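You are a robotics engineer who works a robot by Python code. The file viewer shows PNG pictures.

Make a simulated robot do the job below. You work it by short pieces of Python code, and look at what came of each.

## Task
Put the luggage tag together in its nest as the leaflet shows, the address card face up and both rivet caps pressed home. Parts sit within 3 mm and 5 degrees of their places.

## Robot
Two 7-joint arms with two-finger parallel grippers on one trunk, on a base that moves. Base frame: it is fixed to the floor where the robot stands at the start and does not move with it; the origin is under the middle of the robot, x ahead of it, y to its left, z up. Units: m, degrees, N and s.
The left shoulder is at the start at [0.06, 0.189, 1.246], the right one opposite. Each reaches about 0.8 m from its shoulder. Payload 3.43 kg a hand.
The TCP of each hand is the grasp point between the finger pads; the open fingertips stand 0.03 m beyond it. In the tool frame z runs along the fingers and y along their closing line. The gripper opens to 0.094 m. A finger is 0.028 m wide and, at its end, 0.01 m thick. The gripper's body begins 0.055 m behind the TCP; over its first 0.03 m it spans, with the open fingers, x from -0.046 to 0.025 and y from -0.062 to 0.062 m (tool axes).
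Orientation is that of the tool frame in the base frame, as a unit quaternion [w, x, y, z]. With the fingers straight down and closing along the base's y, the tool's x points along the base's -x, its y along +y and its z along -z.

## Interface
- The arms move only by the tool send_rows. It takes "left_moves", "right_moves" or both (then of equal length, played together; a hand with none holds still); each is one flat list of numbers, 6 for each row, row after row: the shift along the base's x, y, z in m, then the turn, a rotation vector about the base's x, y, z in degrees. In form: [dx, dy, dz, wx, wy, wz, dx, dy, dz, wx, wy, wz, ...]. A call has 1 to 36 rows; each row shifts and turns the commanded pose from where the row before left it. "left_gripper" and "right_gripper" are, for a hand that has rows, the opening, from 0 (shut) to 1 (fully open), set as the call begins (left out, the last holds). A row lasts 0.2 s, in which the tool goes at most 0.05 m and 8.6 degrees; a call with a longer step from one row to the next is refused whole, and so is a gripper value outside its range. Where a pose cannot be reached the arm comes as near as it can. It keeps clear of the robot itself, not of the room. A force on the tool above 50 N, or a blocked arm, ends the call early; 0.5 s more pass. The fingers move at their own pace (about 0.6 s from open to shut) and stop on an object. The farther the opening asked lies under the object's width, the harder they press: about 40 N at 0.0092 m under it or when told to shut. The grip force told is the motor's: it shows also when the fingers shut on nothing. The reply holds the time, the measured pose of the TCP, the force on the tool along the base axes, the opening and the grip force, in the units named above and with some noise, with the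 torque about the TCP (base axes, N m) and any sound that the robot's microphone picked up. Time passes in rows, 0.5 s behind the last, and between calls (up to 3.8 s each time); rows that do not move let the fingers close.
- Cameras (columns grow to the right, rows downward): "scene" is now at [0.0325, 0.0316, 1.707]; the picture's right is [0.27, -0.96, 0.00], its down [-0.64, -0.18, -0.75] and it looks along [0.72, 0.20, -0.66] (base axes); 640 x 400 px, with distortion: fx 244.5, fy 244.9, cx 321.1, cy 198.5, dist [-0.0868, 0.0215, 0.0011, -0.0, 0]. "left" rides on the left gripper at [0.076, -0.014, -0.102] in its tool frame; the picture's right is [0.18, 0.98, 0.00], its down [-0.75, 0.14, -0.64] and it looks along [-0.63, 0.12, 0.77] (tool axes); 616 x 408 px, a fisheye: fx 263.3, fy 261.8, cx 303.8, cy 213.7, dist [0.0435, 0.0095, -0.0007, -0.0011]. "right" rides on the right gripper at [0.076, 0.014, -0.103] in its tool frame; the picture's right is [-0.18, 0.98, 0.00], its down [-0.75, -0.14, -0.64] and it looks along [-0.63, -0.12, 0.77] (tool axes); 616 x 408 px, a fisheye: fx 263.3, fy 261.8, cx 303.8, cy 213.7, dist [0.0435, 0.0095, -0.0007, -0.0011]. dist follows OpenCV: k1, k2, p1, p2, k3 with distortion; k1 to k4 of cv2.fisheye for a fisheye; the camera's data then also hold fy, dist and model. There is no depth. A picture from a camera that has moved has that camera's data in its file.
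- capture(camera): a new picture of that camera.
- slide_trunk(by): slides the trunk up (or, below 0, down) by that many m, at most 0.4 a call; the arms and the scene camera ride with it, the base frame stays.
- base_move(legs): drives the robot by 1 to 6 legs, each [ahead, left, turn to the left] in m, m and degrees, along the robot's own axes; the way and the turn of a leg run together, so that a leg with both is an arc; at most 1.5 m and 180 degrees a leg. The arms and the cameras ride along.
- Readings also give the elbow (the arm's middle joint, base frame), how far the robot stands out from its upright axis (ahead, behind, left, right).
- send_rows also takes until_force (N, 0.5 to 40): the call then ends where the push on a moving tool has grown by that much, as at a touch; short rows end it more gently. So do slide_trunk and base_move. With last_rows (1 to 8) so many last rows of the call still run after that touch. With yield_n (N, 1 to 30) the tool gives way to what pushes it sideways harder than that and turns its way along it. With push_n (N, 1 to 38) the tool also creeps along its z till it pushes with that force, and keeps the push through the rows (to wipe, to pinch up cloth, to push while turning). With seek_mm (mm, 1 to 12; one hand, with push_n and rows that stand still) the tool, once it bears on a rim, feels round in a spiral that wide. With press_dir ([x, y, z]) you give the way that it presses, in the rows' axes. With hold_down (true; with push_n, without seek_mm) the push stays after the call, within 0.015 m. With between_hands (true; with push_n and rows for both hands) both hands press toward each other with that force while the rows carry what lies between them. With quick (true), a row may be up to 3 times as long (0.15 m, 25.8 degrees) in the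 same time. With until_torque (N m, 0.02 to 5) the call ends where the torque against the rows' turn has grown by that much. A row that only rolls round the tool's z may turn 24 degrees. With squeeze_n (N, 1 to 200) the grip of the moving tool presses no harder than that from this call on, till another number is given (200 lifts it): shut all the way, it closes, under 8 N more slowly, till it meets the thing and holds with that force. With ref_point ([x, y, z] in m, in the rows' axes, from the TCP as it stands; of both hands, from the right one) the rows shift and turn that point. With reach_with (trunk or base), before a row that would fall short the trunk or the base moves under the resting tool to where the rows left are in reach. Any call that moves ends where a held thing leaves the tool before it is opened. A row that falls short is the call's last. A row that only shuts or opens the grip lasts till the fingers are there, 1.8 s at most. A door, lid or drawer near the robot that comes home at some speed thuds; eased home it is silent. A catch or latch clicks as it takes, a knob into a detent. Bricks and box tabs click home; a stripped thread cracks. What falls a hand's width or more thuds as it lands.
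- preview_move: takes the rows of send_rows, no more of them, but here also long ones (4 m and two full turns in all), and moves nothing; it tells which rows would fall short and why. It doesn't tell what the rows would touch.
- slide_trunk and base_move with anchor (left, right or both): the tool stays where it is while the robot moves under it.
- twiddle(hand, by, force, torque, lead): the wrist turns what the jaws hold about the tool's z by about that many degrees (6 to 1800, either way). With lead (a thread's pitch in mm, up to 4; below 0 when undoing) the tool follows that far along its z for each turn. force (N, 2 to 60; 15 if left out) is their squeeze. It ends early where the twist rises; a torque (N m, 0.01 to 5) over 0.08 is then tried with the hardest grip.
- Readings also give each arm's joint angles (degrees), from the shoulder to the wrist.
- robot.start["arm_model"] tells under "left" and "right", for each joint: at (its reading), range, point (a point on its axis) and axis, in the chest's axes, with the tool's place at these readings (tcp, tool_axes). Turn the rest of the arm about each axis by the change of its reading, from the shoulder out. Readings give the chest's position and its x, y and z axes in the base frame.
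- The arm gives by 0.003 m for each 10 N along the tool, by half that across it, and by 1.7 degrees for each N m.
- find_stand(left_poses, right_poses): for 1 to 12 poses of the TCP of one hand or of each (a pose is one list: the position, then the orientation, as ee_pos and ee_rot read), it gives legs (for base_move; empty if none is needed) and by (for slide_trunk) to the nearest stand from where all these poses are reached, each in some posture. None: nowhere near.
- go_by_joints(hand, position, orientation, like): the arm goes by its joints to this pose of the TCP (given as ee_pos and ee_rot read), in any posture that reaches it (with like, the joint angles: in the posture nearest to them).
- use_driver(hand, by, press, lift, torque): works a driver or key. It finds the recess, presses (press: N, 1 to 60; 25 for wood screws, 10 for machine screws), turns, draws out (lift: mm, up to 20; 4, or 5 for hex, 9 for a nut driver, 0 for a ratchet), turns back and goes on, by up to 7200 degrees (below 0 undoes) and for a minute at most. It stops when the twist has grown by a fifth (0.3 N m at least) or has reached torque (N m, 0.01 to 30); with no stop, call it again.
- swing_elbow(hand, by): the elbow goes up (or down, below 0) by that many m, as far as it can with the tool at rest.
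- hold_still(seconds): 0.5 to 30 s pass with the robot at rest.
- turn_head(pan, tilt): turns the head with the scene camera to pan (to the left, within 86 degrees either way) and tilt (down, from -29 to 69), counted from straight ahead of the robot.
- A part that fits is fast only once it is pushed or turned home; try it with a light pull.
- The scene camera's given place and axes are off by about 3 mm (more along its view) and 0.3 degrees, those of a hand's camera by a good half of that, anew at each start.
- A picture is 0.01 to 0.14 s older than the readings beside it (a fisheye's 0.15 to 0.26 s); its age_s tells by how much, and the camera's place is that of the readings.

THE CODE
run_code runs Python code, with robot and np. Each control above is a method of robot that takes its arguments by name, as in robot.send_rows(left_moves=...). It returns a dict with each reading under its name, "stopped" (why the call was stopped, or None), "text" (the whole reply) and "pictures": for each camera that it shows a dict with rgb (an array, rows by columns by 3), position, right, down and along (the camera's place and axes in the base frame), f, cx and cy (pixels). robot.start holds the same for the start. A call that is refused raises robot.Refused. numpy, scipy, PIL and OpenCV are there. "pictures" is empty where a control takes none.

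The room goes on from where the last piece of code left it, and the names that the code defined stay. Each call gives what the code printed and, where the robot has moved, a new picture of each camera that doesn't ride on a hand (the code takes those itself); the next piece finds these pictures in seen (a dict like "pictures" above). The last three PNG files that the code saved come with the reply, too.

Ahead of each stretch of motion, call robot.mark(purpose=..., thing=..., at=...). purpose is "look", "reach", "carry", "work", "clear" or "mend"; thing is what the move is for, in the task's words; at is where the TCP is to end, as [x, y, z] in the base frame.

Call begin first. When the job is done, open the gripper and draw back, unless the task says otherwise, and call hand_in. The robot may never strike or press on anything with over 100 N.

Request:
begin()

```text
The code runs in /workdir/runs/start0.
time_s: 0.0
left_ee_pos: [0.3788, 0.168, 1.1476]
left_ee_rot: [0.0, 0.0, 1.0, -0.001]
left_contact_force: [-0.3, -1.2, -0.6]
left_wrist_torque: [0.01, 0.0, 0.02]
left_opening: 0.0941
left_gripper_force: 0.1
left_joint angles: [-5.0, 6.3, 15.8, 117.2, -0.3, 40.4, 5.2]
left_elbow: [0.1706, 0.1805, 1.5365]
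right_ee_pos: [0.333, -0.1091, 1.0556]
right_ee_rot: [0.0, 0.0, 1.0, -0.001]
right_contact_force: [-0.1, 0.2, -0.3]
right_wrist_torque: [0.0, -0.01, 0.01]
right_opening: 0.094
right_gripper_force: 0.0
right_joint angles: [-15.5, 11.7, 25.7, 124.1, 0.4, 18.2, 15.2]
right_elbow: [0.2096, -0.1463, 1.5064]
trunk travel left (down, up): [-0.818, 0.172]
robot x, y, heading: [0.0, 0.0008, -0.1]
stands out: [0.425, 0.23, 0.266, 0.264]
chest position: [0.0075, 0.0077, 1.247]
chest axes: [[1.0, 0.0, -0.0061], [0.0, 1.0, -0.0052], [0.0061, 0.0052, 1.0]]
head pan, tilt: [15.5, 41.0]
at 0 s; pictures: scene
```

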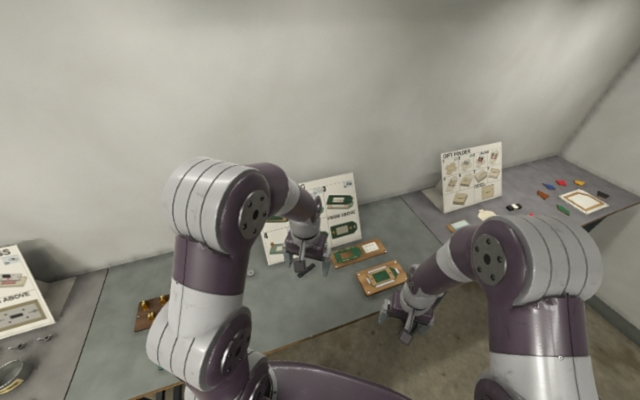

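```python
from PIL import Image
import cv2
print(robot.start.keys())
print(robot.start['text'])
def save(pic,name,scale=1,box=None):
    im=Image.fromarray(pic['rgb'])
    if box: im=im.crop(box)
    if scale!=1: im=im.resize((int(im.width*scale),int(im.height*scale)),Image.LANCZOS)
    im.save(name)
P={}
for c in ['scene','left','right']:
    r=robot.capture(camera=c)
    P[c]=r['pictures'][c]
    print({k:v for k,v in P[c].items() if k!='rgb'})
save(P['scene'],'s.png',5,(240,160,460,320))
save(P['left'],'l.png',2)
save(P['right'],'r.png',2)
print(robot.start['arm_model'])
```

```text
dict_keys(['stopped', 'text', 'time_s', 'left_ee_pos', 'left_ee_rot', 'left_contact_force', 'left_wrist_torque', 'left_opening', 'left_gripper_force', 'left_joint angles', 'left_elbow', 'right_ee_pos', 'right_ee_rot', 'right_contact_force', 'right_wrist_torque', 'right_opening', 'right_gripper_force', 'right_joint angles', 'right_elbow', 'trunk travel left (down, up)', 'robot x, y, heading', 'stands out', 'chest position', 'chest axes', 'head pan, tilt', 'pictures', 'arm_model'])
time_s: 0.0
left_ee_pos: [0.3788, 0.168, 1.1476]
left_ee_rot: [0.0, 0.0, 1.0, -0.001]
left_contact_force: [-0.3, -1.2, -0.6]
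left_wrist_torque: [0.01, 0.0, 0.02]
left_opening: 0.0941
left_gripper_force: 0.1
left_joint angles: [-5.0, 6.3, 15.8, 117.2, -0.3, 40.4, 5.2]
left_elbow: [0.1706, 0.1805, 1.5365]
right_ee_pos: [0.333, -0.1091, 1.0556]
right_ee_rot: [0.0, 0.0, 1.0, -0.001]
right_contact_force: [-0.1, 0.2, -0.3]
right_wrist_torque: [0.0, -0.01, 0.01]
right_opening: 0.094
right_gripper_force: 0.0
right_joint angles: [-15.5, 11.7, 25.7, 124.1, 0.4, 18.2, 15.2]
right_elbow: [0.2096, -0.1463, 1.5064]
trunk travel left (down, up): [-0.818, 0.172]
robot x, y, heading: [0.0, 0.0008, -0.1]
stands out: [0.425, 0.23, 0.266, 0.264]
chest position: [0.0075, 0.0077, 1.247]
chest axes: [[1.0, 0.0, -0.0061], [0.0, 1.0, -0.0052], [0.0061, 0.0052, 1.0]]
head pan, tilt: [15.5, 41.0]
{'position': array([0.0325, 0.0316, 1.707 ]), 'right': array([ 0.2671, -0.9637,  0.0034]), 'down': array([-0.6364, -0.179 , -0.7503]), 'along': array([ 0.7236,  0.1983, -0.6611]), 'f': 244.5, 'cx': 321.1, 'cy': 198.5, 'fy': 244.9, 'dist': array([-0.0868,  0.0215,  0.0011, -0.    ,  0.    ]), 'model': 'radial', 'age_s': 0.084}
{'position': array([0.3027, 0.154 , 1.2508]), 'right': array([-0.184 ,  0.983 , -0.0022]), 'down': array([0.754 , 0.1426, 0.6413]), 'along': array([ 0.6306,  0.1164, -0.7673]), 'f': 263.3, 'cx': 303.8, 'cy': 213.7, 'fy': 261.8, 'dist': array([ 0.0435,  0.0095, -0.0007, -0.0011]), 'model': 'fisheye', 'age_s': 0.254}
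{'position': array([ 0.2566, -0.0946,  1.1563]), 'right': array([ 0.1852,  0.9827, -0.0017]), 'down': array([ 0.7549, -0.1411,  0.6406]), 'along': array([ 0.6292, -0.1199, -0.7679]), 'f': 263.3, 'cx': 303.8, 'cy': 213.7, 'fy': 261.8, 'dist': array([ 0.0435,  0.0095, -0.0007, -0.0011]), 'model': 'fisheye', 'age_s': 0.218}
{'left': {'at': [-5.0, 6.31, 15.78, 117.17, -0.32, 40.41, 5.23], 'range': [[-129.0, 129.0], [-18.0, 155.0], [-26.0, 95.0], [2.0, 147.0], [-164.0, 164.0], [-115.0, 55.0], [-172.0, 172.0]], 'point': [[0.053, 0.1829, -0.099], [0.0524, 0.1824, 0.0009], [0.0688, 0.18, 0.1588], [0.1594, 0.1713, 0.2934], [0.2421, 0.1643, 0.251], [0.3626, 0.1546, 0.1123], [0.3634, 0.1552, 0.0423]], 'axis': [[-0.0061, -0.0052, 1.0], [0.0872, 0.9962, 0.0057], [0.0872, 0.9962, 0.0057], [0.0872, 0.9962, 0.0057], [-0.6548, 0.053, 0.7539], [0.0913, 0.9958, 0.0093], [-0.0122, -0.0082, 0.9999]], 'slides': [False, False, False, False, False, False, False], 'tcp': [0.3651, 0.1563, -0.0927], 'tool_axes': [[-0.9999, 0.0003, -0.0122], [0.0002, 1.0, 0.0082], [0.0122, 0.0082, -0.9999]]}, 'right': {'at': [-15.52, 11.67, 25.72, 124.08, 0.36, 18.18, 15.19], 'range': [[-129.0, 129.0], [-18.0, 155.0], [-26.0, 95.0], [2.0, 147.0], [-164.0, 164.0], [-115.0, 55.0], [-172.0, 172.0]], 'point': [[0.053, -0.1948, -0.101], [0.0524, -0.1953, -0.001], [0.0824, -0.1875, 0.1547], [0.2011, -0.1549, 0.2607], [0.2598, -0.1384, 0.1901], [0.3171, -0.1218, 0.0161], [0.318, -0.1212, -0.0539]], 'axis': [[0.0061, 0.0052, -1.0], [-0.2676, 0.9635, 0.0034], [-0.2676, 0.9635, 0.0034], [-0.2676, 0.9635, 0.0034], [0.312, 0.09, -0.9458], [-0.262, 0.9651, 0.0054], [0.0115, 0.0087, -0.9999]], 'slides': [False, False, False, False, False, False, False], 'tcp': [0.3195, -0.12, -0.1889], 'tool_axes': [[-0.9999, 0.0002, -0.0115], [0.0001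, 1.0, 0.0087], [0.0115, 0.0087, -0.9999]]}}
at 0 s; pictures: s.png, l.png, r.png
```

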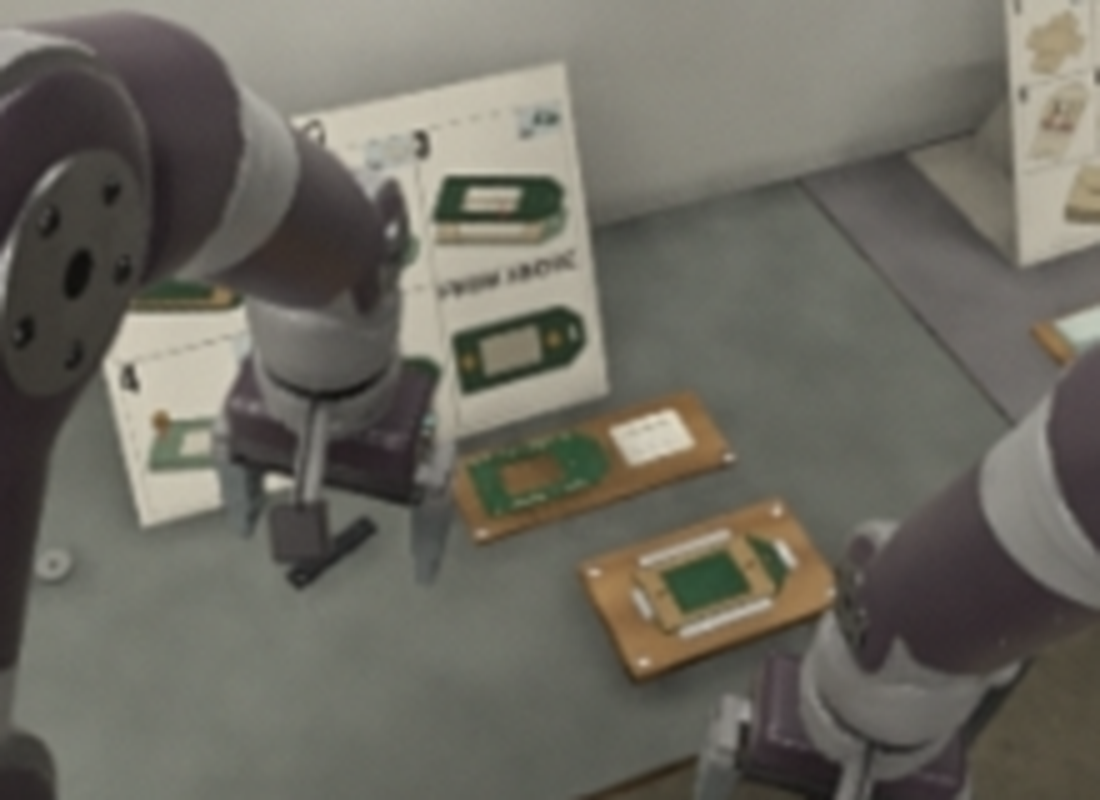

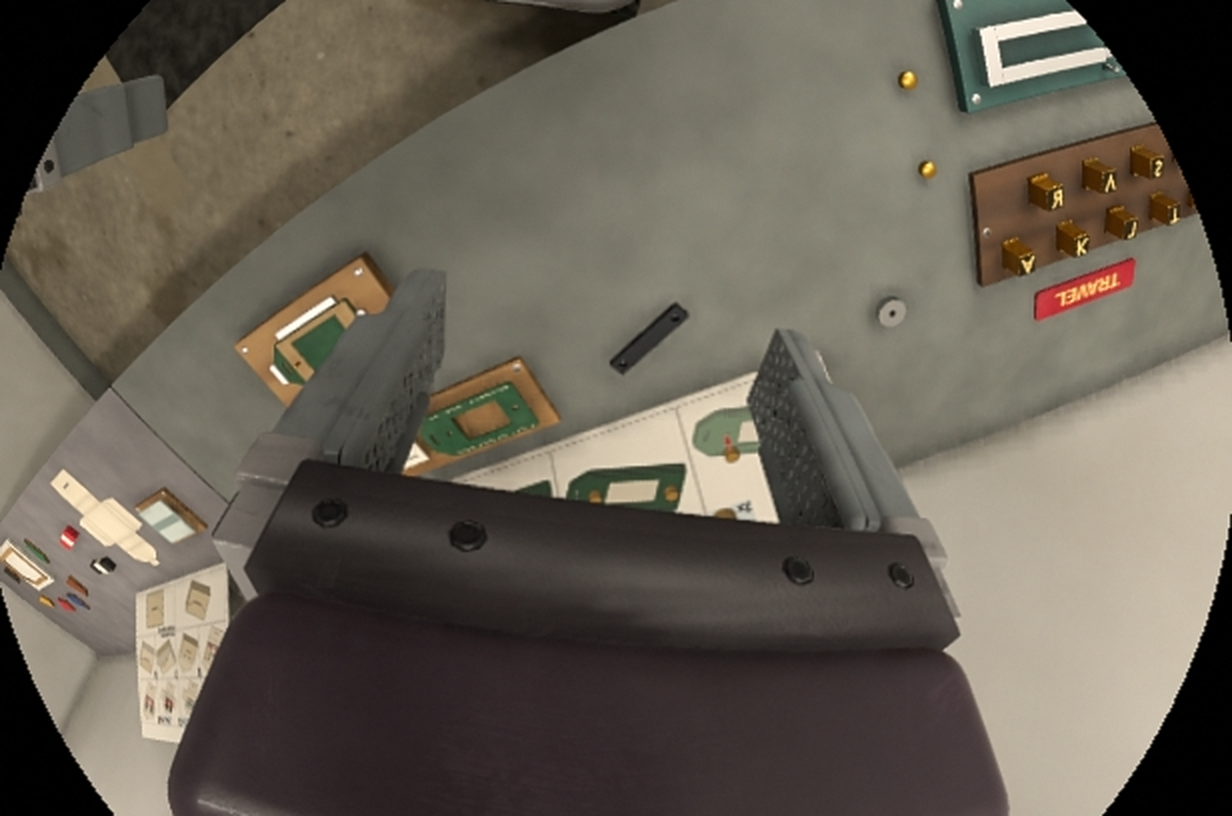

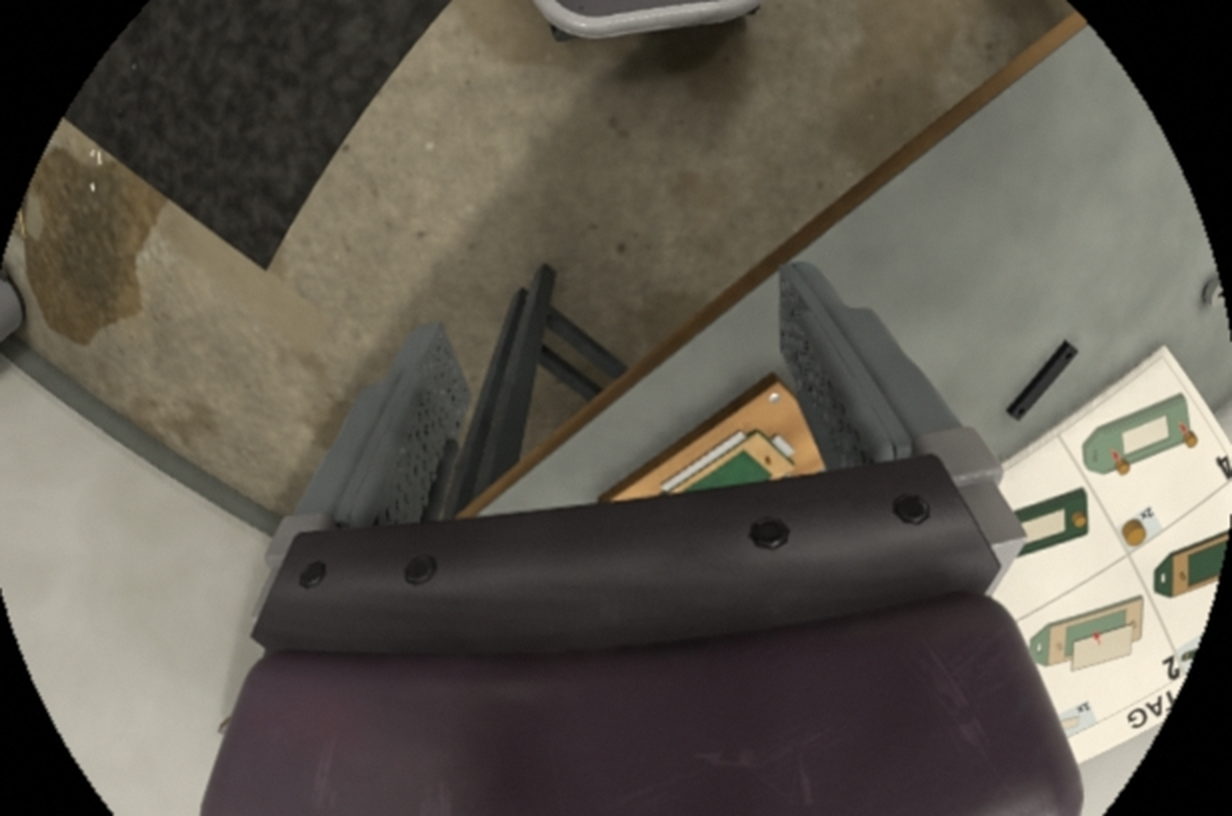

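```python
from scipy.spatial.transform import Rotation as Rot
from scipy.optimize import least_squares
def Kmat(p): return np.array([[p['f'],0,p['cx']],[0,p.get('fy',p['f']),p['cy']],[0,0,1.]])
def Rcam(p):
    M=np.array([p['right'],p['down'],p['along']],float)
    u,s,vt=np.linalg.svd(M); return u@vt
def ray(p,uv):
    uv=np.array(uv,float).reshape(-1,1,2)
    if p['model']=='fisheye': n=cv2.fisheye.undistortPoints(uv,Kmat(p),np.array(p['dist'],float))
    else: n=cv2.undistortPointsIter(uv,Kmat(p),np.array(p['dist'],float),None,None,(cv2.TERM_CRITERIA_COUNT|cv2.TERM_CRITERIA_EPS,100,1e-10))
    n=n.reshape(-1,2); d=np.c_[n,np.ones(len(n))]@Rcam(p)
    return d/np.linalg.norm(d,axis=1,keepdims=True)
def proj(p,X):
    X=np.array(X,float).reshape(-1,3); c=(X-p['position'])@Rcam(p).T
    k=p['dist']
    if p['model']=='fisheye':
        r=np.hypot(c[:,0],c[:,1]); th=np.arctan2(r,c[:,2])
        td=th*(1+k[0]*th**2+k[1]*th**4+k[2]*th**6+k[3]*th**8)
        x=c[:,0]/np.maximum(r,1e-12)*td; y=c[:,1]/np.maximum(r,1e-12)*td
    else:
        x0=c[:,0]/c[:,2]; y0=c[:,1]/c[:,2]; r2=x0*x0+y0*y0
        g=1+k[0]*r2+k[1]*r2**2+k[4]*r2**3
        x=x0*g+2*k[2]*x0*y0+k[3]*(r2+2*x0*x0); y=y0*g+k[2]*(r2+2*y0*y0)+2*k[3]*x0*y0
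    return np.c_[p['f']*x+p['cx'],p.get('fy',p['f'])*y+p['cy']]
def onz(p,uv,z):
    d=ray(p,uv); t=(z-p['position'][2])/d[:,2]
    return p['position']+d*t[:,None]
def tri(obs):
    A=np.zeros((3,3)); b=np.zeros(3)
    for p,uv in obs:
        d=ray(p,uv)[0]; M=np.eye(3)-np.outer(d,d); A+=M; b+=M@p['position']
    X=np.linalg.solve(A,b)
    return X,[np.round(proj(p,X)[0]-uv,1) for p,uv in obs]
np.set_printoptions(precision=4,suppress=True,linewidth=150)
S=lambda u,v:((u+.5)/5-.5+240,(v+.5)/5-.5+160)
H=lambda u,v:((u+.5)/2-.5,(v+.5)/2-.5)
print('washer',tri([(P['scene'],S(53,565)),(P['left'],H(891,312))]))
print('nest screw',tri([(P['scene'],S(644,662)),(P['left'],H(358,271)),(P['right'],H(774,398))]))
print('bar',tri([(P['scene'],S(367,526)),(P['left'],H(620,363)),(P['right'],H(1017,410))]))
print('tray screw',tri([(P['scene'],S(481,533)),(P['left'],H(517,367))]))
print('leaflet corner',tri([(P['scene'],S(143,527)),(P['right'],H(1166,347))]))
```

```text
washer (array([0.4389, 0.4187, 0.8896]), [array([0.2, 1.5]), array([0.9, 3.3])])
nest screw (array([ 0.4934, -0.0207,  0.8664]), [array([-0.5,  1.7]), array([0.1, 1.5]), array([-0.5,  2.8])])
bar (array([0.5537, 0.2107, 0.8576]), [array([-0.9,  2.1]), array([-0.1,  1.8]), array([-0.9,  3.2])])
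tray screw (array([0.583 , 0.1197, 0.8478]), [array([-0.1,  1.2]), array([0. , 2.6])])
leaflet corner (array([0.503 , 0.3816, 0.8631]), [array([-0.7,  1.4]), array([-0.5,  3.3])])
at 0 s; pictures: none, as the robot has not moved
```

```python
from PIL import ImageDraw
def ortho(p,c,half,z,res=0.0005,ang=0,grid=None,name=None,hy=None):
    # picture: up = +u (ang from base x), left = +v
    hy=hy or half
    n=int(2*half/res); m=int(2*hy/res)
    a=np.radians(ang); eu=np.array([np.cos(a),np.sin(a)]); ev=np.array([-np.sin(a),np.cos(a)])
    U,V=np.meshgrid(half-(np.arange(n)+.5)*res,hy-(np.arange(m)+.5)*res,indexing='ij')
    XY=np.array(c[:2])+U[...,None]*eu+V[...,None]*ev
    uv=proj(p,np.c_[XY.reshape(-1,2),np.full(n*m,z)]).reshape(n,m,2).astype(np.float32)
    im=cv2.remap(p['rgb'],uv[...,0],uv[...,1],cv2.INTER_CUBIC)
    im=np.clip(im,0,255).astype(np.uint8)
    I=Image.fromarray(im)
    if grid:
        d=ImageDraw.Draw(I,'RGBA')
        o=(c[0],c[1]) if ang==0 else (0,0)
        for k in range(int(np.ceil((o[0]-half)/grid)),int(np.floor((o[0]+half)/grid))+1):
            r=(half-(k*grid-o[0]))/res-.5; d.line([(0,r),(m,r)],fill=(0,255,255,70)); d.text((2,r),'%.3f'%(k*grid),fill=(255,255,0,255))
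        for k in range(int(np.ceil((o[1]-hy)/grid)),int(np.floor((o[1]+hy)/grid))+1):
            q=(hy-(k*grid-o[1]))/res-.5; d.line([(q,0),(q,n)],fill=(0,255,255,70)); d.text((q+2,2),'%.3f'%(k*grid),fill=(255,255,0,255))
    if name: I.save(name)
    return I
def avgcap(cam,n=8):
    ps=[robot.capture(camera=cam)['pictures'][cam] for _ in range(n)]
    p=dict(ps[-1]); p['rgb']=np.round(np.mean([q['rgb'].astype(float) for q in ps],0)).astype(np.uint8)
    for k in ['position','right','down','along']: p[k]=np.mean([q[k] for q in ps],0)
    return p
P0={c:avgcap(c) for c in ['scene','left','right']}
ortho(P0['scene'],(0.5,0.2),0.35,0.85,0.001,grid=0.1,name='s.png',hy=0.6)
ortho(P0['left'],(0.5,0.2),0.35,0.85,0.001,grid=0.1,name='l.png',hy=0.6)
ortho(P0['right'],(0.5,0.2),0.35,0.85,0.001,grid=0.1,name='r.png',hy=0.6)
```

```text
at 0 s; pictures: s.png, l.png, r.png
```

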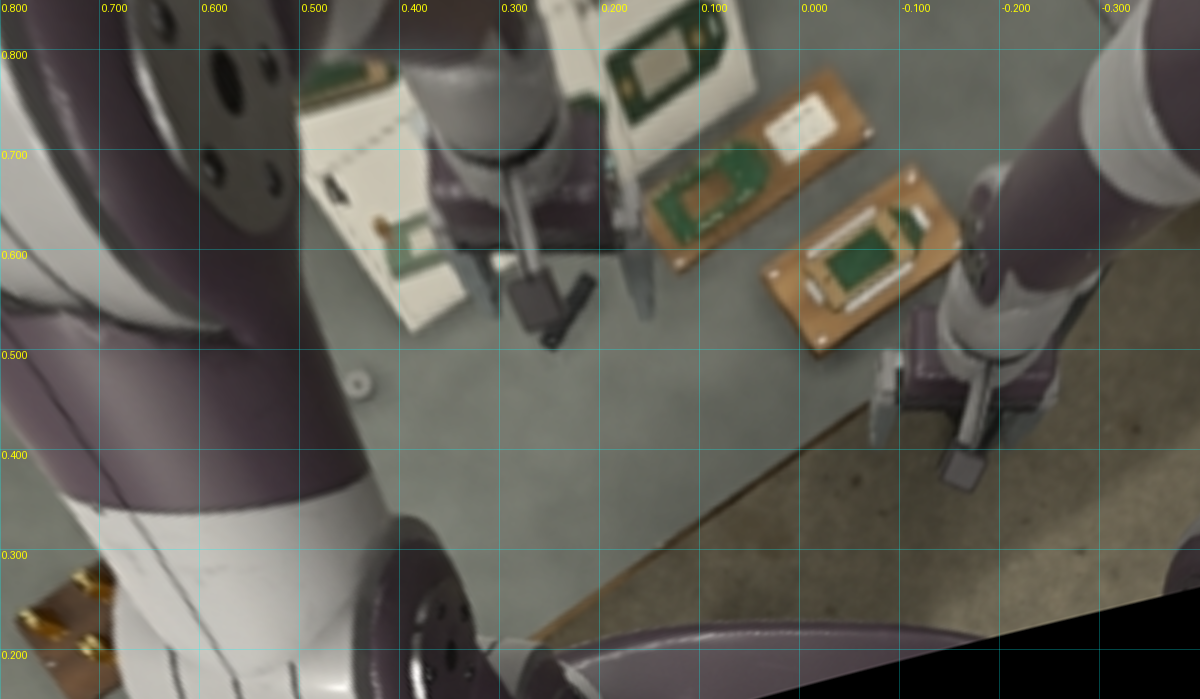

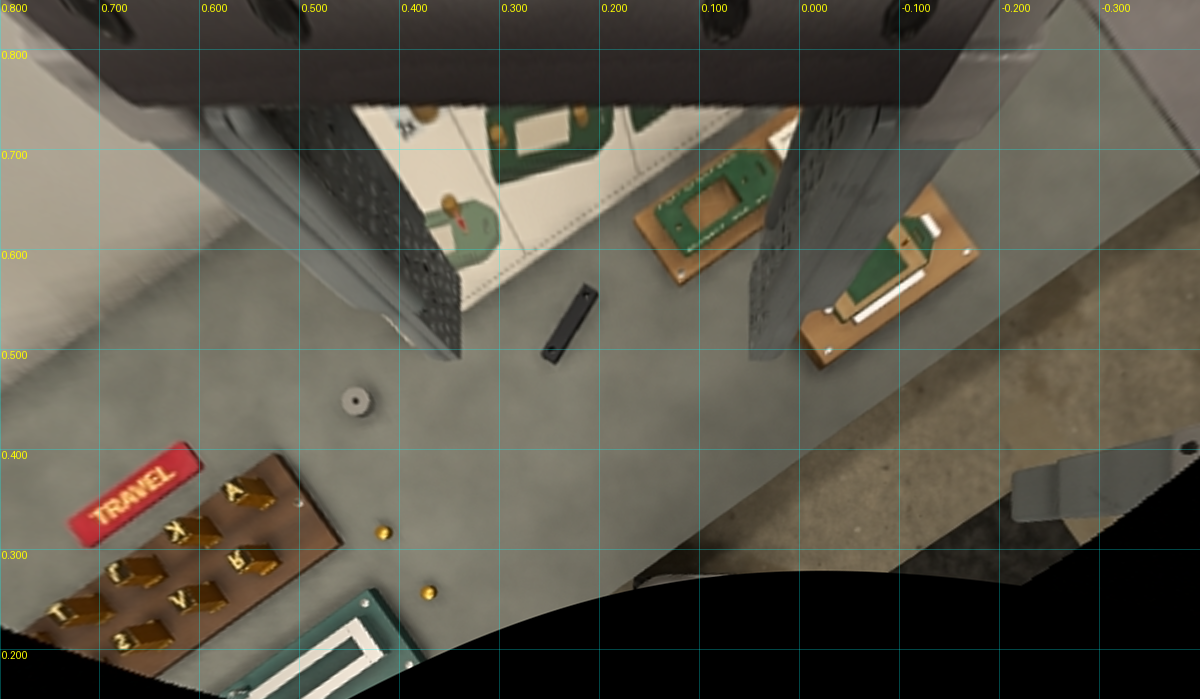

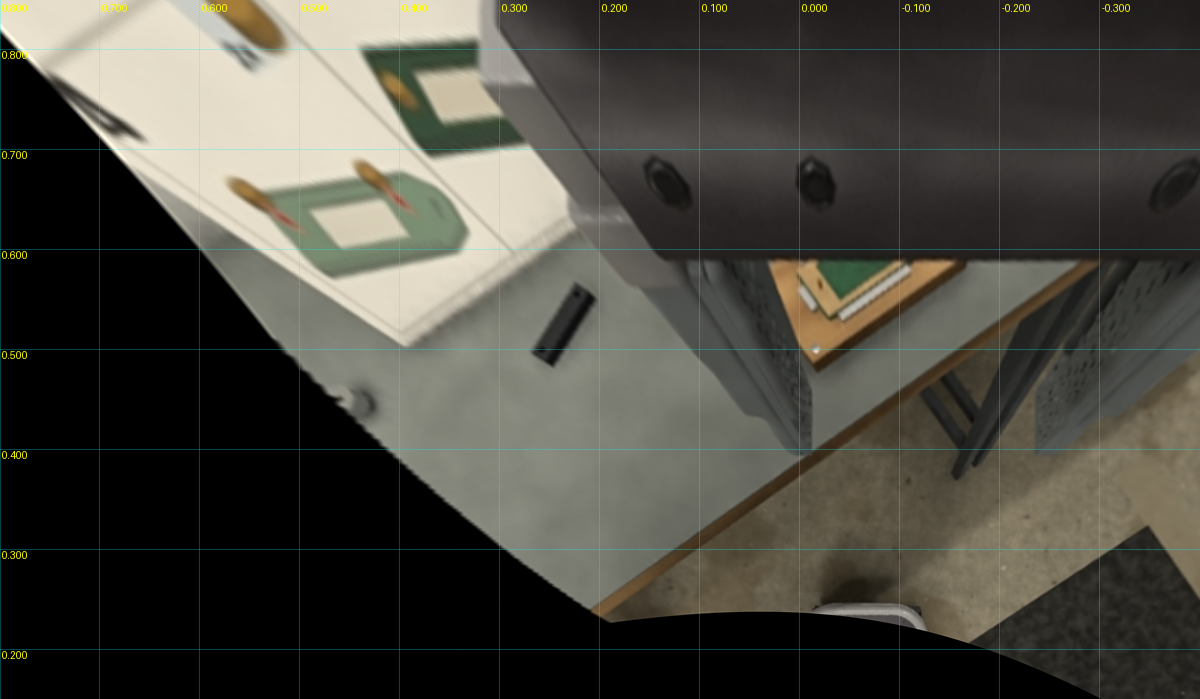

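```python
def plane_view(p,o,ex,ey,w,h,res=0.0005,name=None):
    n=int(h/res); m=int(w/res)
    Y,X=np.meshgrid(h-(np.arange(n)+.5)*res,(np.arange(m)+.5)*res,indexing='ij')
    Q=np.array(o)+X[...,None]*ex+Y[...,None]*ey
    uv=proj(p,Q.reshape(-1,3)).reshape(n,m,2).astype(np.float32)
    I=Image.fromarray(cv2.remap(p['rgb'],uv[...,0],uv[...,1],cv2.INTER_CUBIC))
    if name: I.save(name)
    return I
bl=onz(P0['scene'],S(143,527),0.857)[0]; br=onz(P0['scene'],S(608,393),0.857)[0]
ex=(br-bl)/np.linalg.norm(br-bl); print(bl,br,ex,np.degrees(np.arctan2(ex[1],ex[0])))
d=ray(P0['scene'],S(565,63))[0]; c=P0['scene']['position']
t=((br-c)@ex)/(d@ex); tr=c+t*d; print(tr,np.linalg.norm(tr-br)); ey=(tr-br)/np.linalg.norm(tr-br); print(ey)
W=np.linalg.norm(br-bl); Hh=np.linalg.norm(tr-br)
LEAF=(bl-0.02*ex-0.02*ey,ex,ey,W+0.04,Hh+0.04)
for c,n in [('scene','s.png'),('left','l.png'),('right','r.png')]:
    plane_view(P0[c],*LEAF,res=0.0004,name=n)
```

```text
[0.5135 0.3841 0.857 ] [0.7537 0.0429 0.857 ] [ 0.5757 -0.8176  0.    ] -54.84996291798536
[0.8718 0.1261 1.1183] 0.29855895883637673
[0.3957 0.2786 0.8751]
at 0 s; pictures: s.png, l.png, r.png
```

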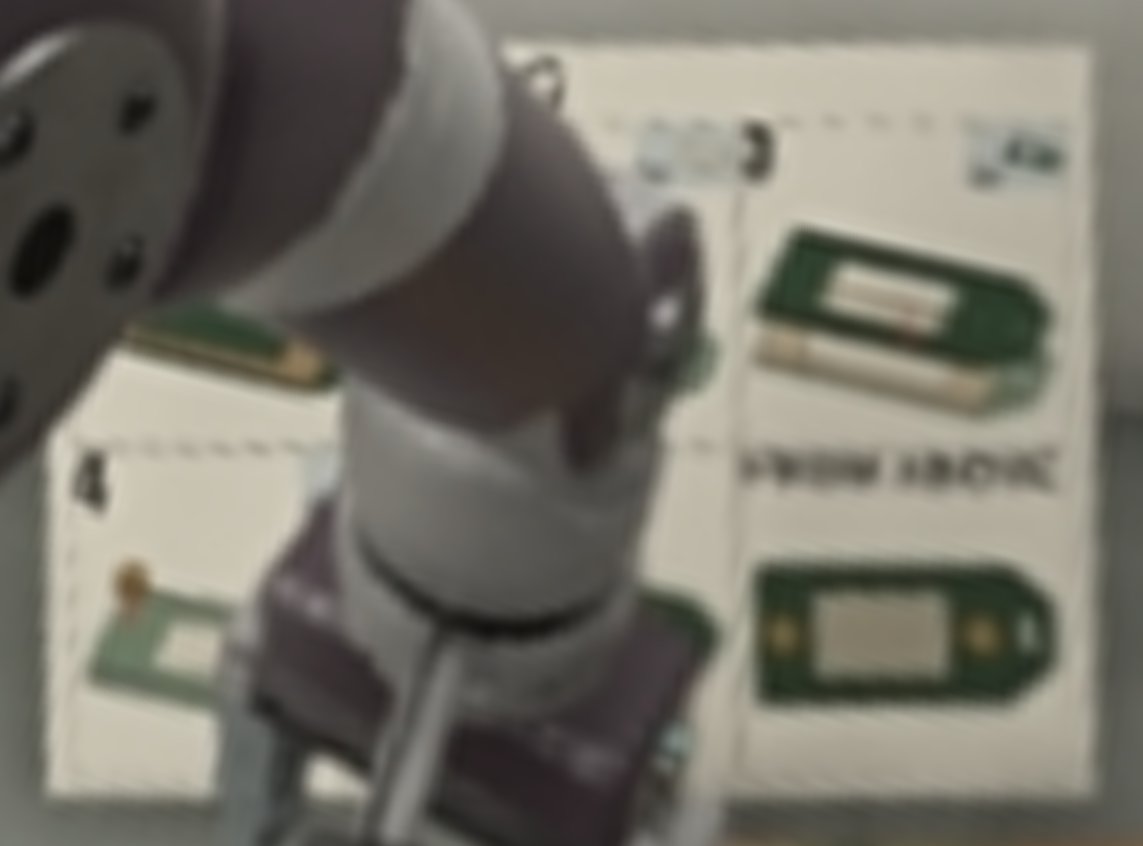

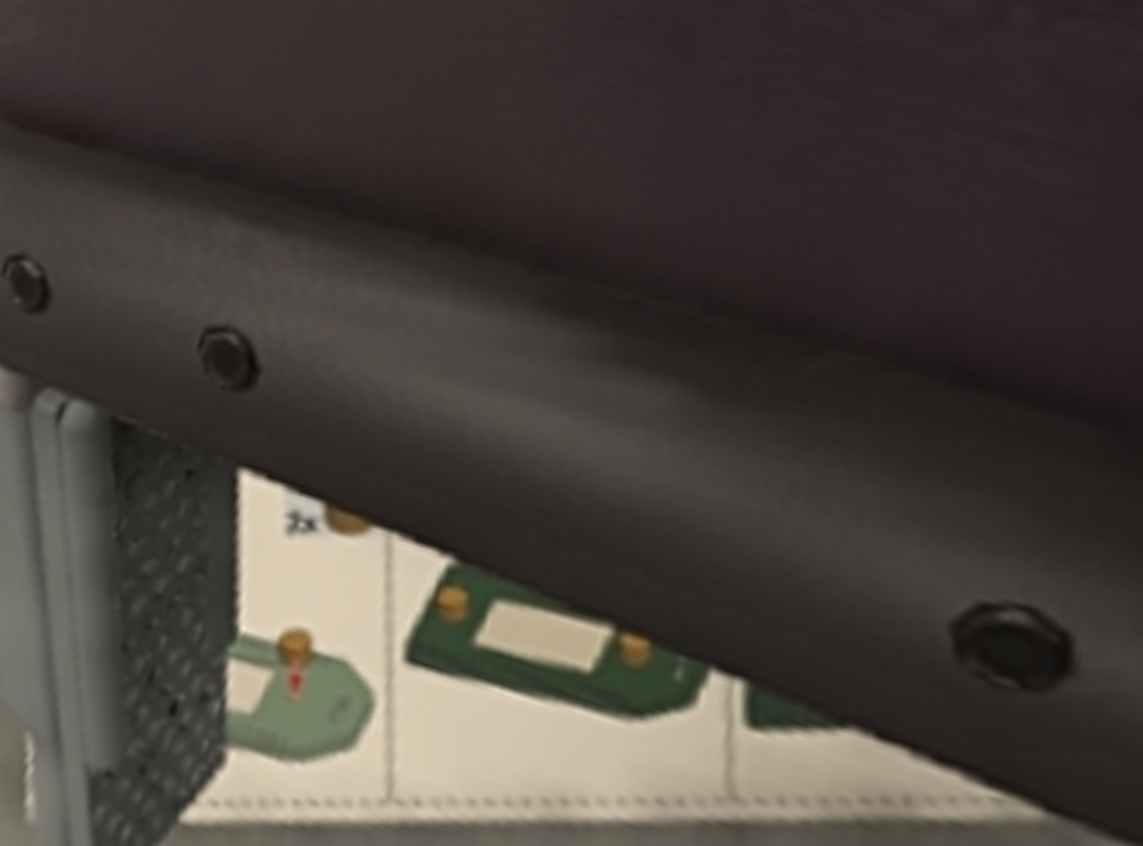

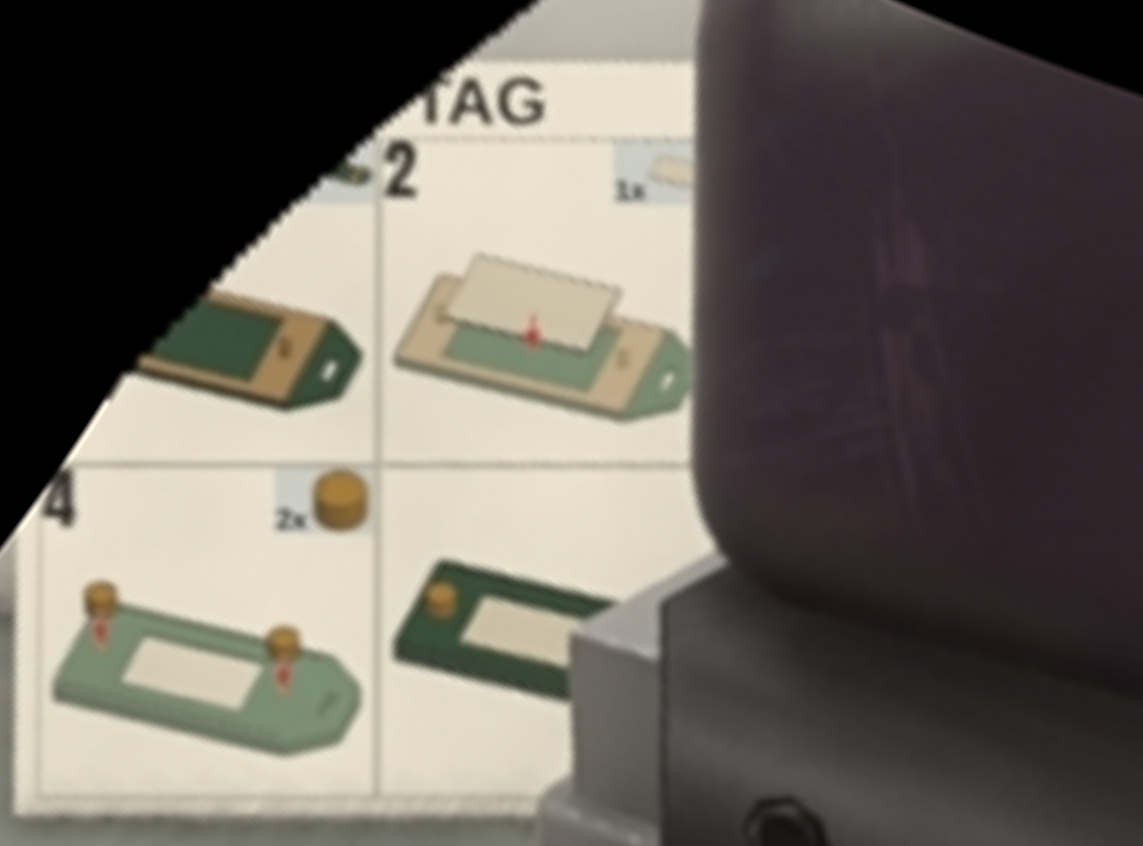

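```python
ANG=35.15
a=np.radians(ANG); EU=np.array([np.cos(a),np.sin(a),0]); EV=np.array([-np.sin(a),np.cos(a),0]); EZ=np.array([0,0,1.])
def B(u,v,z): return u*EU+v*EV+z*EZ
def T(X): X=np.array(X,float); return np.stack([X@EU,X@EV,X[...,2]],-1)
save(P0['left'],'l.png',6,(105,115,295,245))
save(P0['right'],'r.png',8,(290,175,430,260))
save(P0['scene'],'s.png',10,(320,230,420,305))
R0=Rot.from_quat([0,1,0,0])
def Rdown(yaw): return Rot.from_euler('z',yaw,degrees=True)*R0
def q(R): x=R.as_quat(); return [x[3],x[0],x[1],x[2]]
def Rq(w): return Rot.from_quat([w[1],w[2],w[3],w[0]])
# base front and table legs on the floor
print(T(onz(P0['right'],[H(547,268),H(522,292)],0.0)),T(onz(P0['right'],[H(547,268),H(522,292)],0.05)))
print(onz(P0['right'],[H(560,38),H(755,12)],0.0),onz(P0['right'],[H(590,36),H(740,15)],0.25))
r=robot.find_stand(left_poses=[list(B(0.496,0.159,0.885))+q(Rdown(ANG)),list(B(0.421,0.157,0.885))+q(Rdown(ANG)),list(B(0.44,-0.43,0.9))+q(Rdown(ANG-45))],right_poses=[list(B(0.58,-0.41,0.89))+q(Rdown(ANG+90)),list(B(0.575,-0.3,0.89))+q(Rdown(ANG+90)),list(B(0.44,-0.385,0.9))+q(Rdown(ANG+90))])
print(r['text'])
```

```text
[[ 0.3827 -0.6668  0.    ]
 [ 0.3794 -0.7557  0.    ]] [[ 0.3729 -0.6477  0.05  ]
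 [ 0.3698 -0.7328  0.05  ]]
[[ 0.2019 -0.1824  0.    ]
 [ 0.206   0.2064  0.    ]] [[ 0.2202 -0.1176  0.25  ]
 [ 0.2199  0.117   0.25  ]]
legs: [[0.375, -0.075, 0.0]]
by: 0.0
at 0 s; pictures: scene, l.png, r.png, s.png
```

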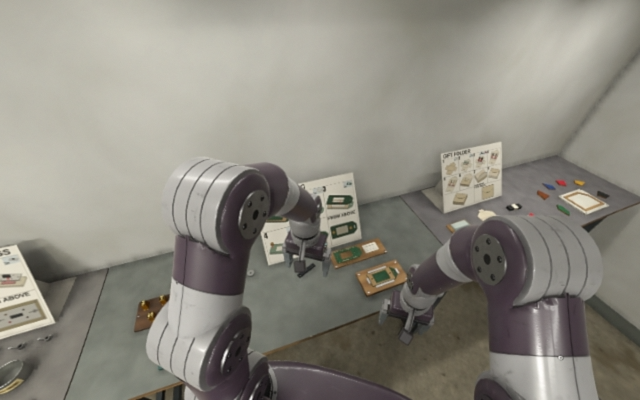

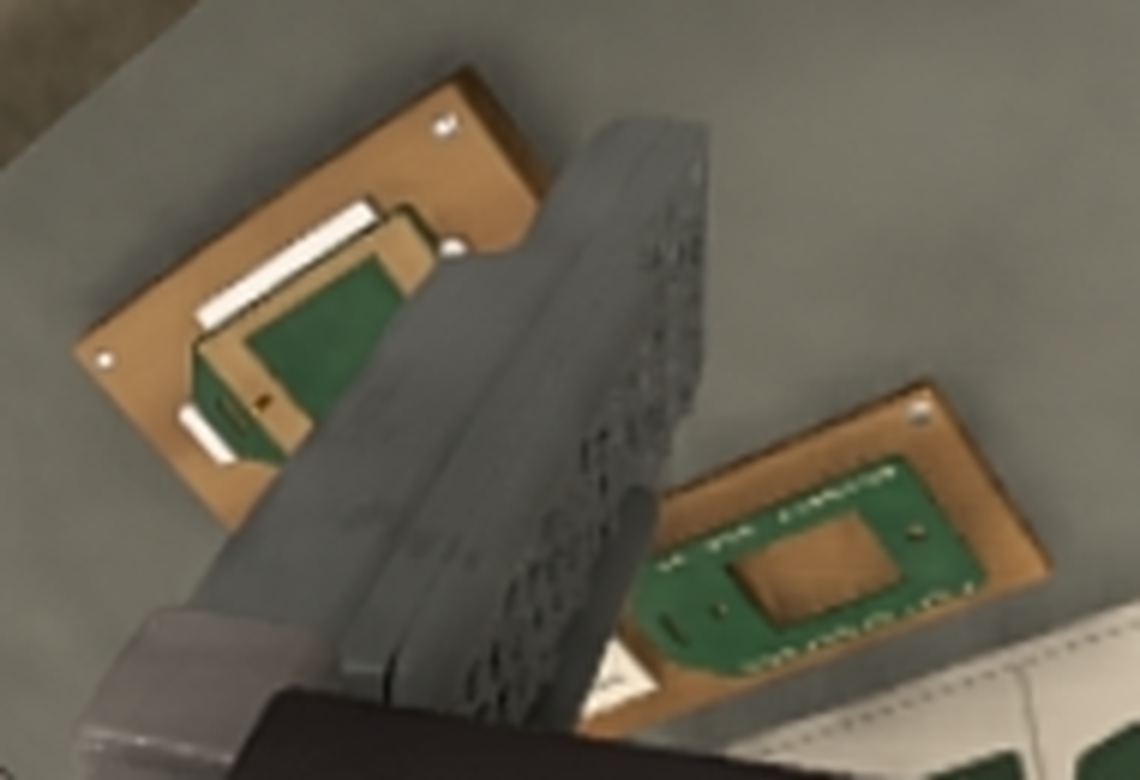

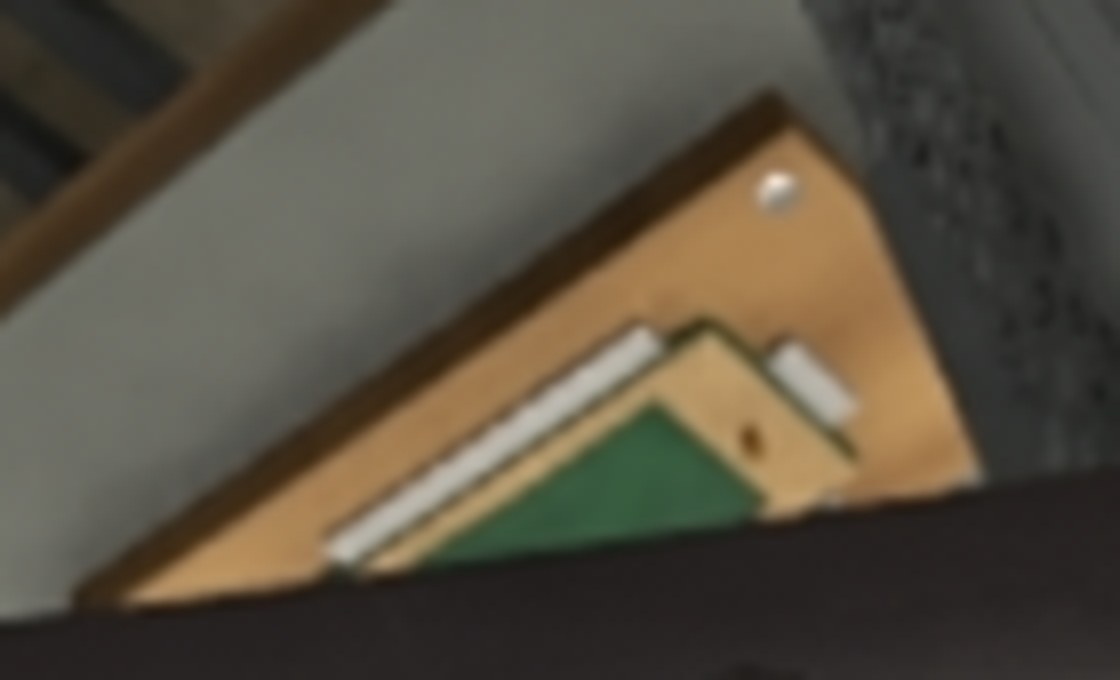

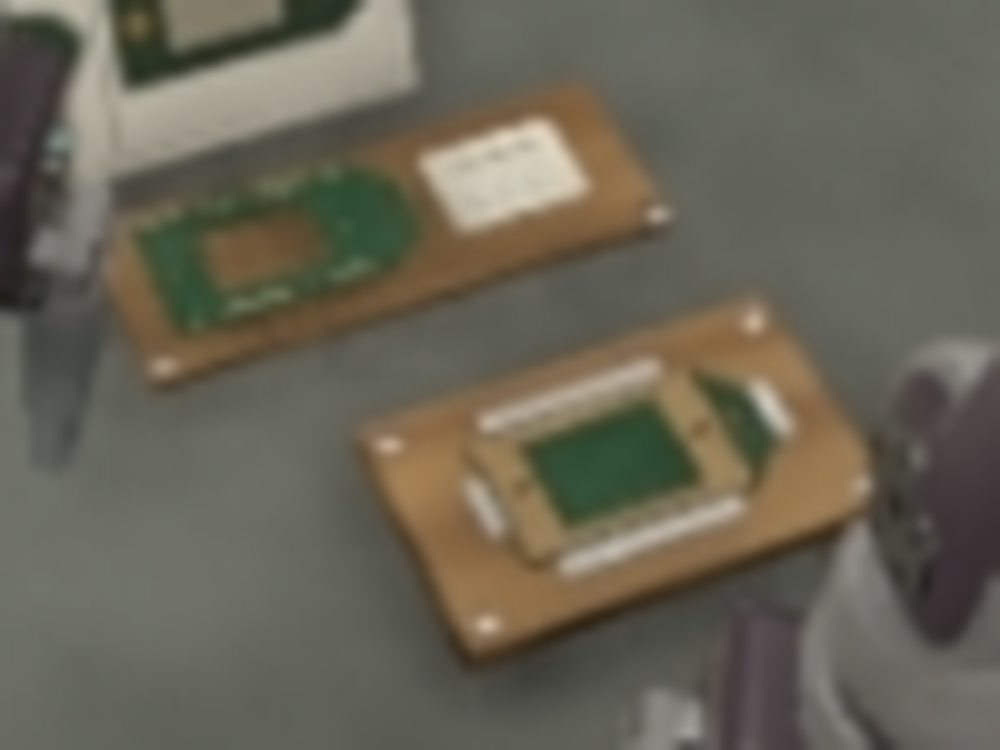

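```python
tgt=B(0.085,-0.23,0)[:2]; th=np.radians(ANG+0.1)
V=np.array([[np.sin(th)/th,-(1-np.cos(th))/th],[(1-np.cos(th))/th,np.sin(th)/th]])
leg=np.linalg.solve(V,tgt); print(tgt,leg)
robot.mark(purpose='reach',thing='address card',at=[float(x) for x in B(0.085+0.333,-0.23-0.109,1.056)])
r=robot.base_move(legs=[[float(leg[0]),float(leg[1]),ANG+0.1]])
print(r['text']); last=r
P1={c:avgcap(c) for c in ['scene','left','right']}
save(P1['left'],'l.png',2); save(P1['right'],'r.png',2)
print(T(r['left_ee_pos']),T(r['right_ee_pos']))
```

```text
[ 0.2019 -0.1391] [ 0.1527 -0.1968]
time_s: 2.7
left_ee_pos: [0.4167, 0.2111, 1.1477]
left_ee_rot: [-0.001, -0.299, 0.954, -0.001]
left_contact_force: [0.0, 1.1, 0.4]
left_wrist_torque: [-0.02, 0.01, 0.0]
left_opening: 0.0941
left_gripper_force: 0.0
left_joint angles: [-3.9, 7.5, 15.8, 116.1, 0.2, 40.6, 3.8]
left_elbow: [0.2417, 0.1054, 1.5362]
right_ee_pos: [0.5375, -0.0421, 1.0539]
right_ee_rot: [0.0, -0.299, 0.954, -0.002]
right_contact_force: [0.5, 0.4, 0.4]
right_wrist_torque: [-0.01, -0.03, 0.0]
right_opening: 0.094
right_gripper_force: 0.0
right_joint angles: [-16.2, 12.8, 25.4, 122.8, -0.2, 19.2, 16.5]
right_elbow: [0.4606, -0.1358, 1.5044]
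trunk travel left (down, up): [-0.818, 0.172]
robot x, y, heading: [0.2036, -0.141, 34.7]
stands out: [0.425, 0.239, 0.259, 0.27]
chest position: [0.2028, -0.1402, 1.2447]
chest axes: [[0.8213, 0.5705, -0.0013], [-0.5705, 0.8213, -0.0002], [0.0009, 0.0009, 1.0]]
head pan, tilt: [15.5, 41.0]
[ 0.4622 -0.0673  1.1477] [ 0.4152 -0.3439  1.0539]
at 3 s; pictures: scene, l.png, r.png
```

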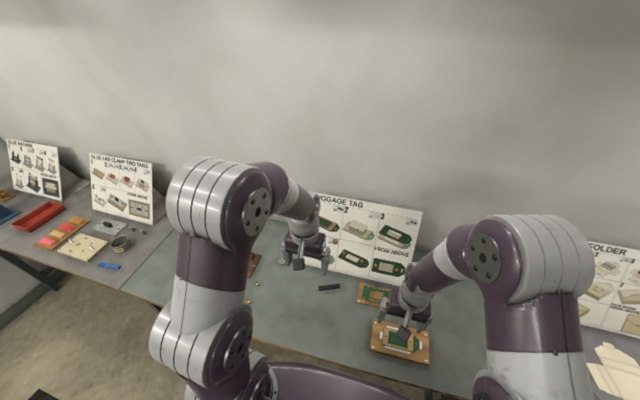

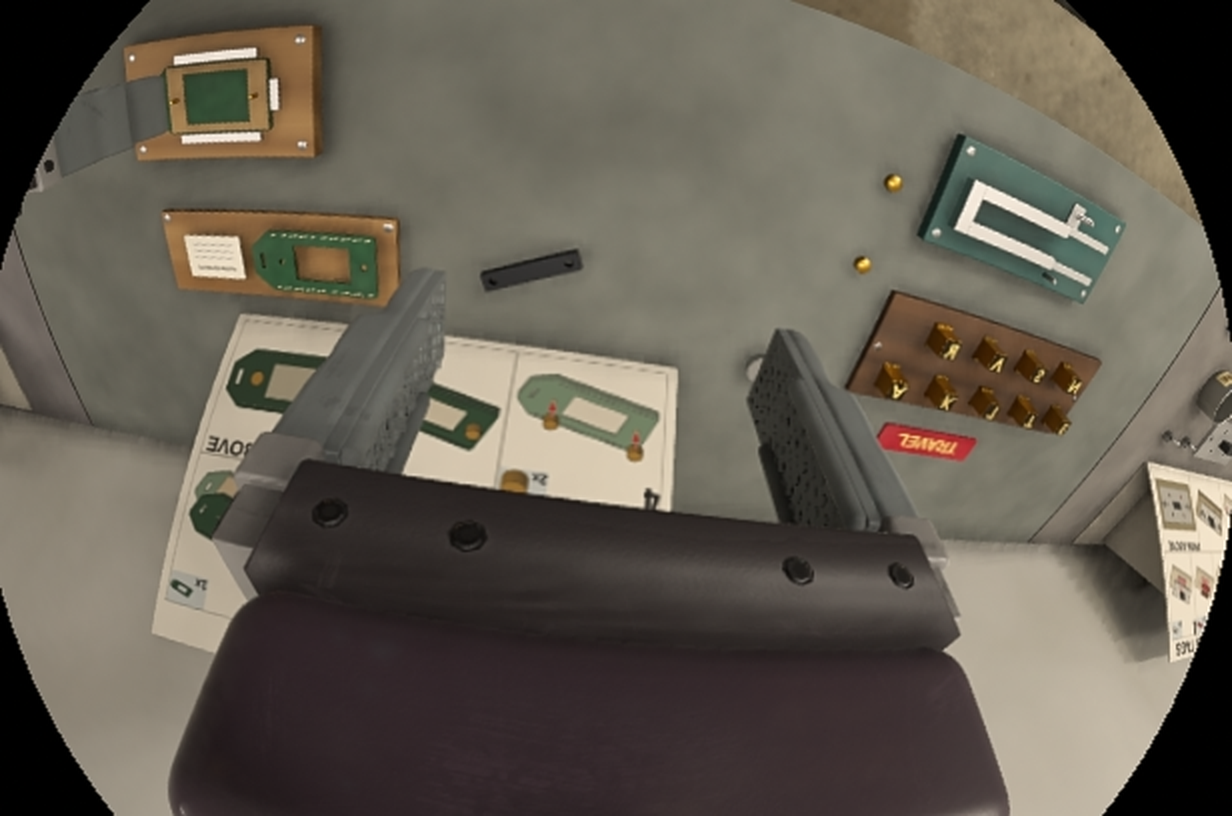

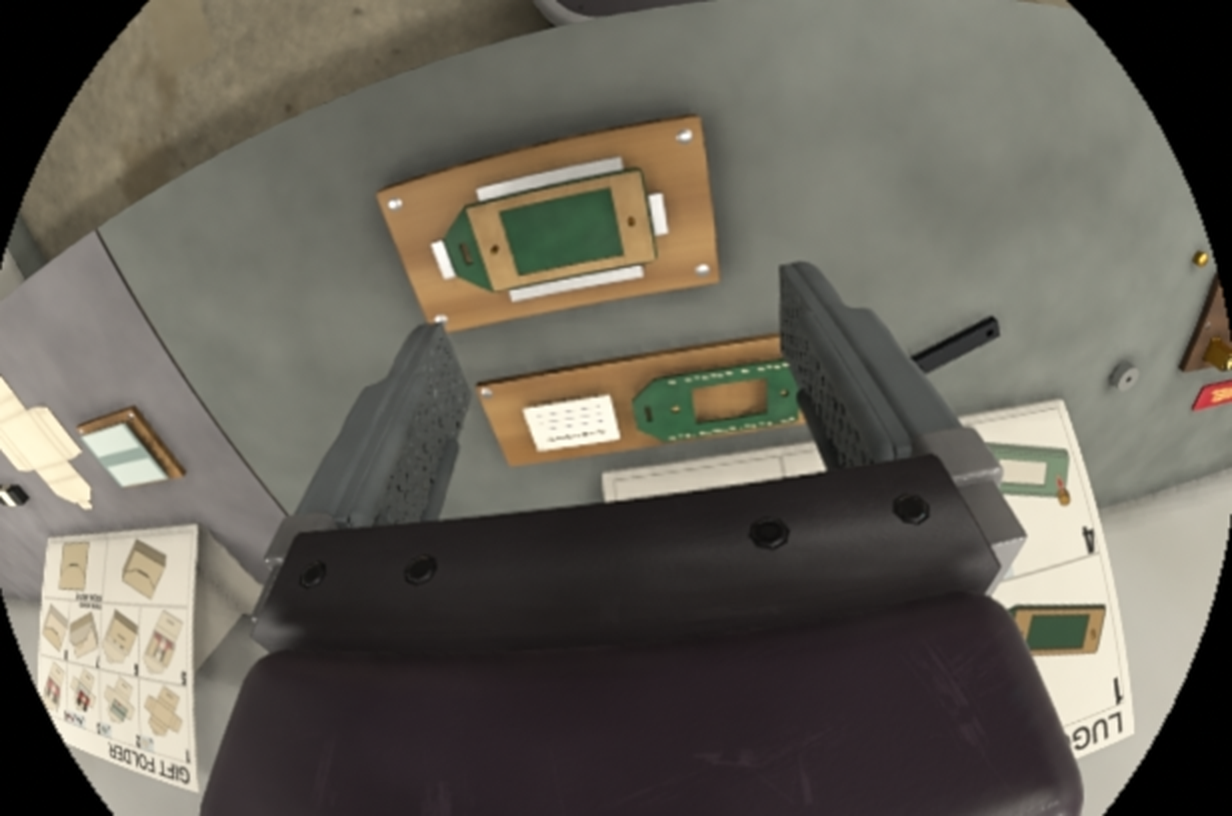

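```python
def zoom(p,box,s,name,step=10,pts=None):
    x0,y0,x1,y1=box
    im=Image.fromarray(p['rgb']).crop(box).resize(((x1-x0)*s,(y1-y0)*s),Image.BICUBIC)
    d=ImageDraw.Draw(im,'RGBA')
    for x in range((x0//step+1)*step,x1,step):
        X=(x-x0+.5)*s-.5; d.line([(X,0),(X,8)],fill=(0,255,255,255)); d.text((X+2,8),str(x),fill=(255,255,0,255))
    for y in range((y0//step+1)*step,y1,step):
        Y=(y-y0+.5)*s-.5; d.line([(0,Y),(8,Y)],fill=(0,255,255,255)); d.text((10,Y-4),str(y),fill=(255,255,0,255))
    if pts is not None:
        for x,y in pts:
            X=(x-x0+.5)*s-.5;Y=(y-y0+.5)*s-.5
            d.line([(X-5,Y),(X+5,Y)],fill=(255,0,255,255)); d.line([(X,Y-5),(X,Y+5)],fill=(255,0,255,255))
    im.save(name)
    return lambda X,Y:((X+.5)/s-.5+x0,(Y+.5)/s-.5+y0)
zr=zoom(P1['right'],(180,50,410,240),5,'r.png')
zl=zoom(P1['left'],(50,5,220,160),6,'l.png')
zs=zoom(P1['scene'],(350,275,440,370),10,'s.png')
```

```text
at 3 s; pictures: r.png, l.png, s.png
```

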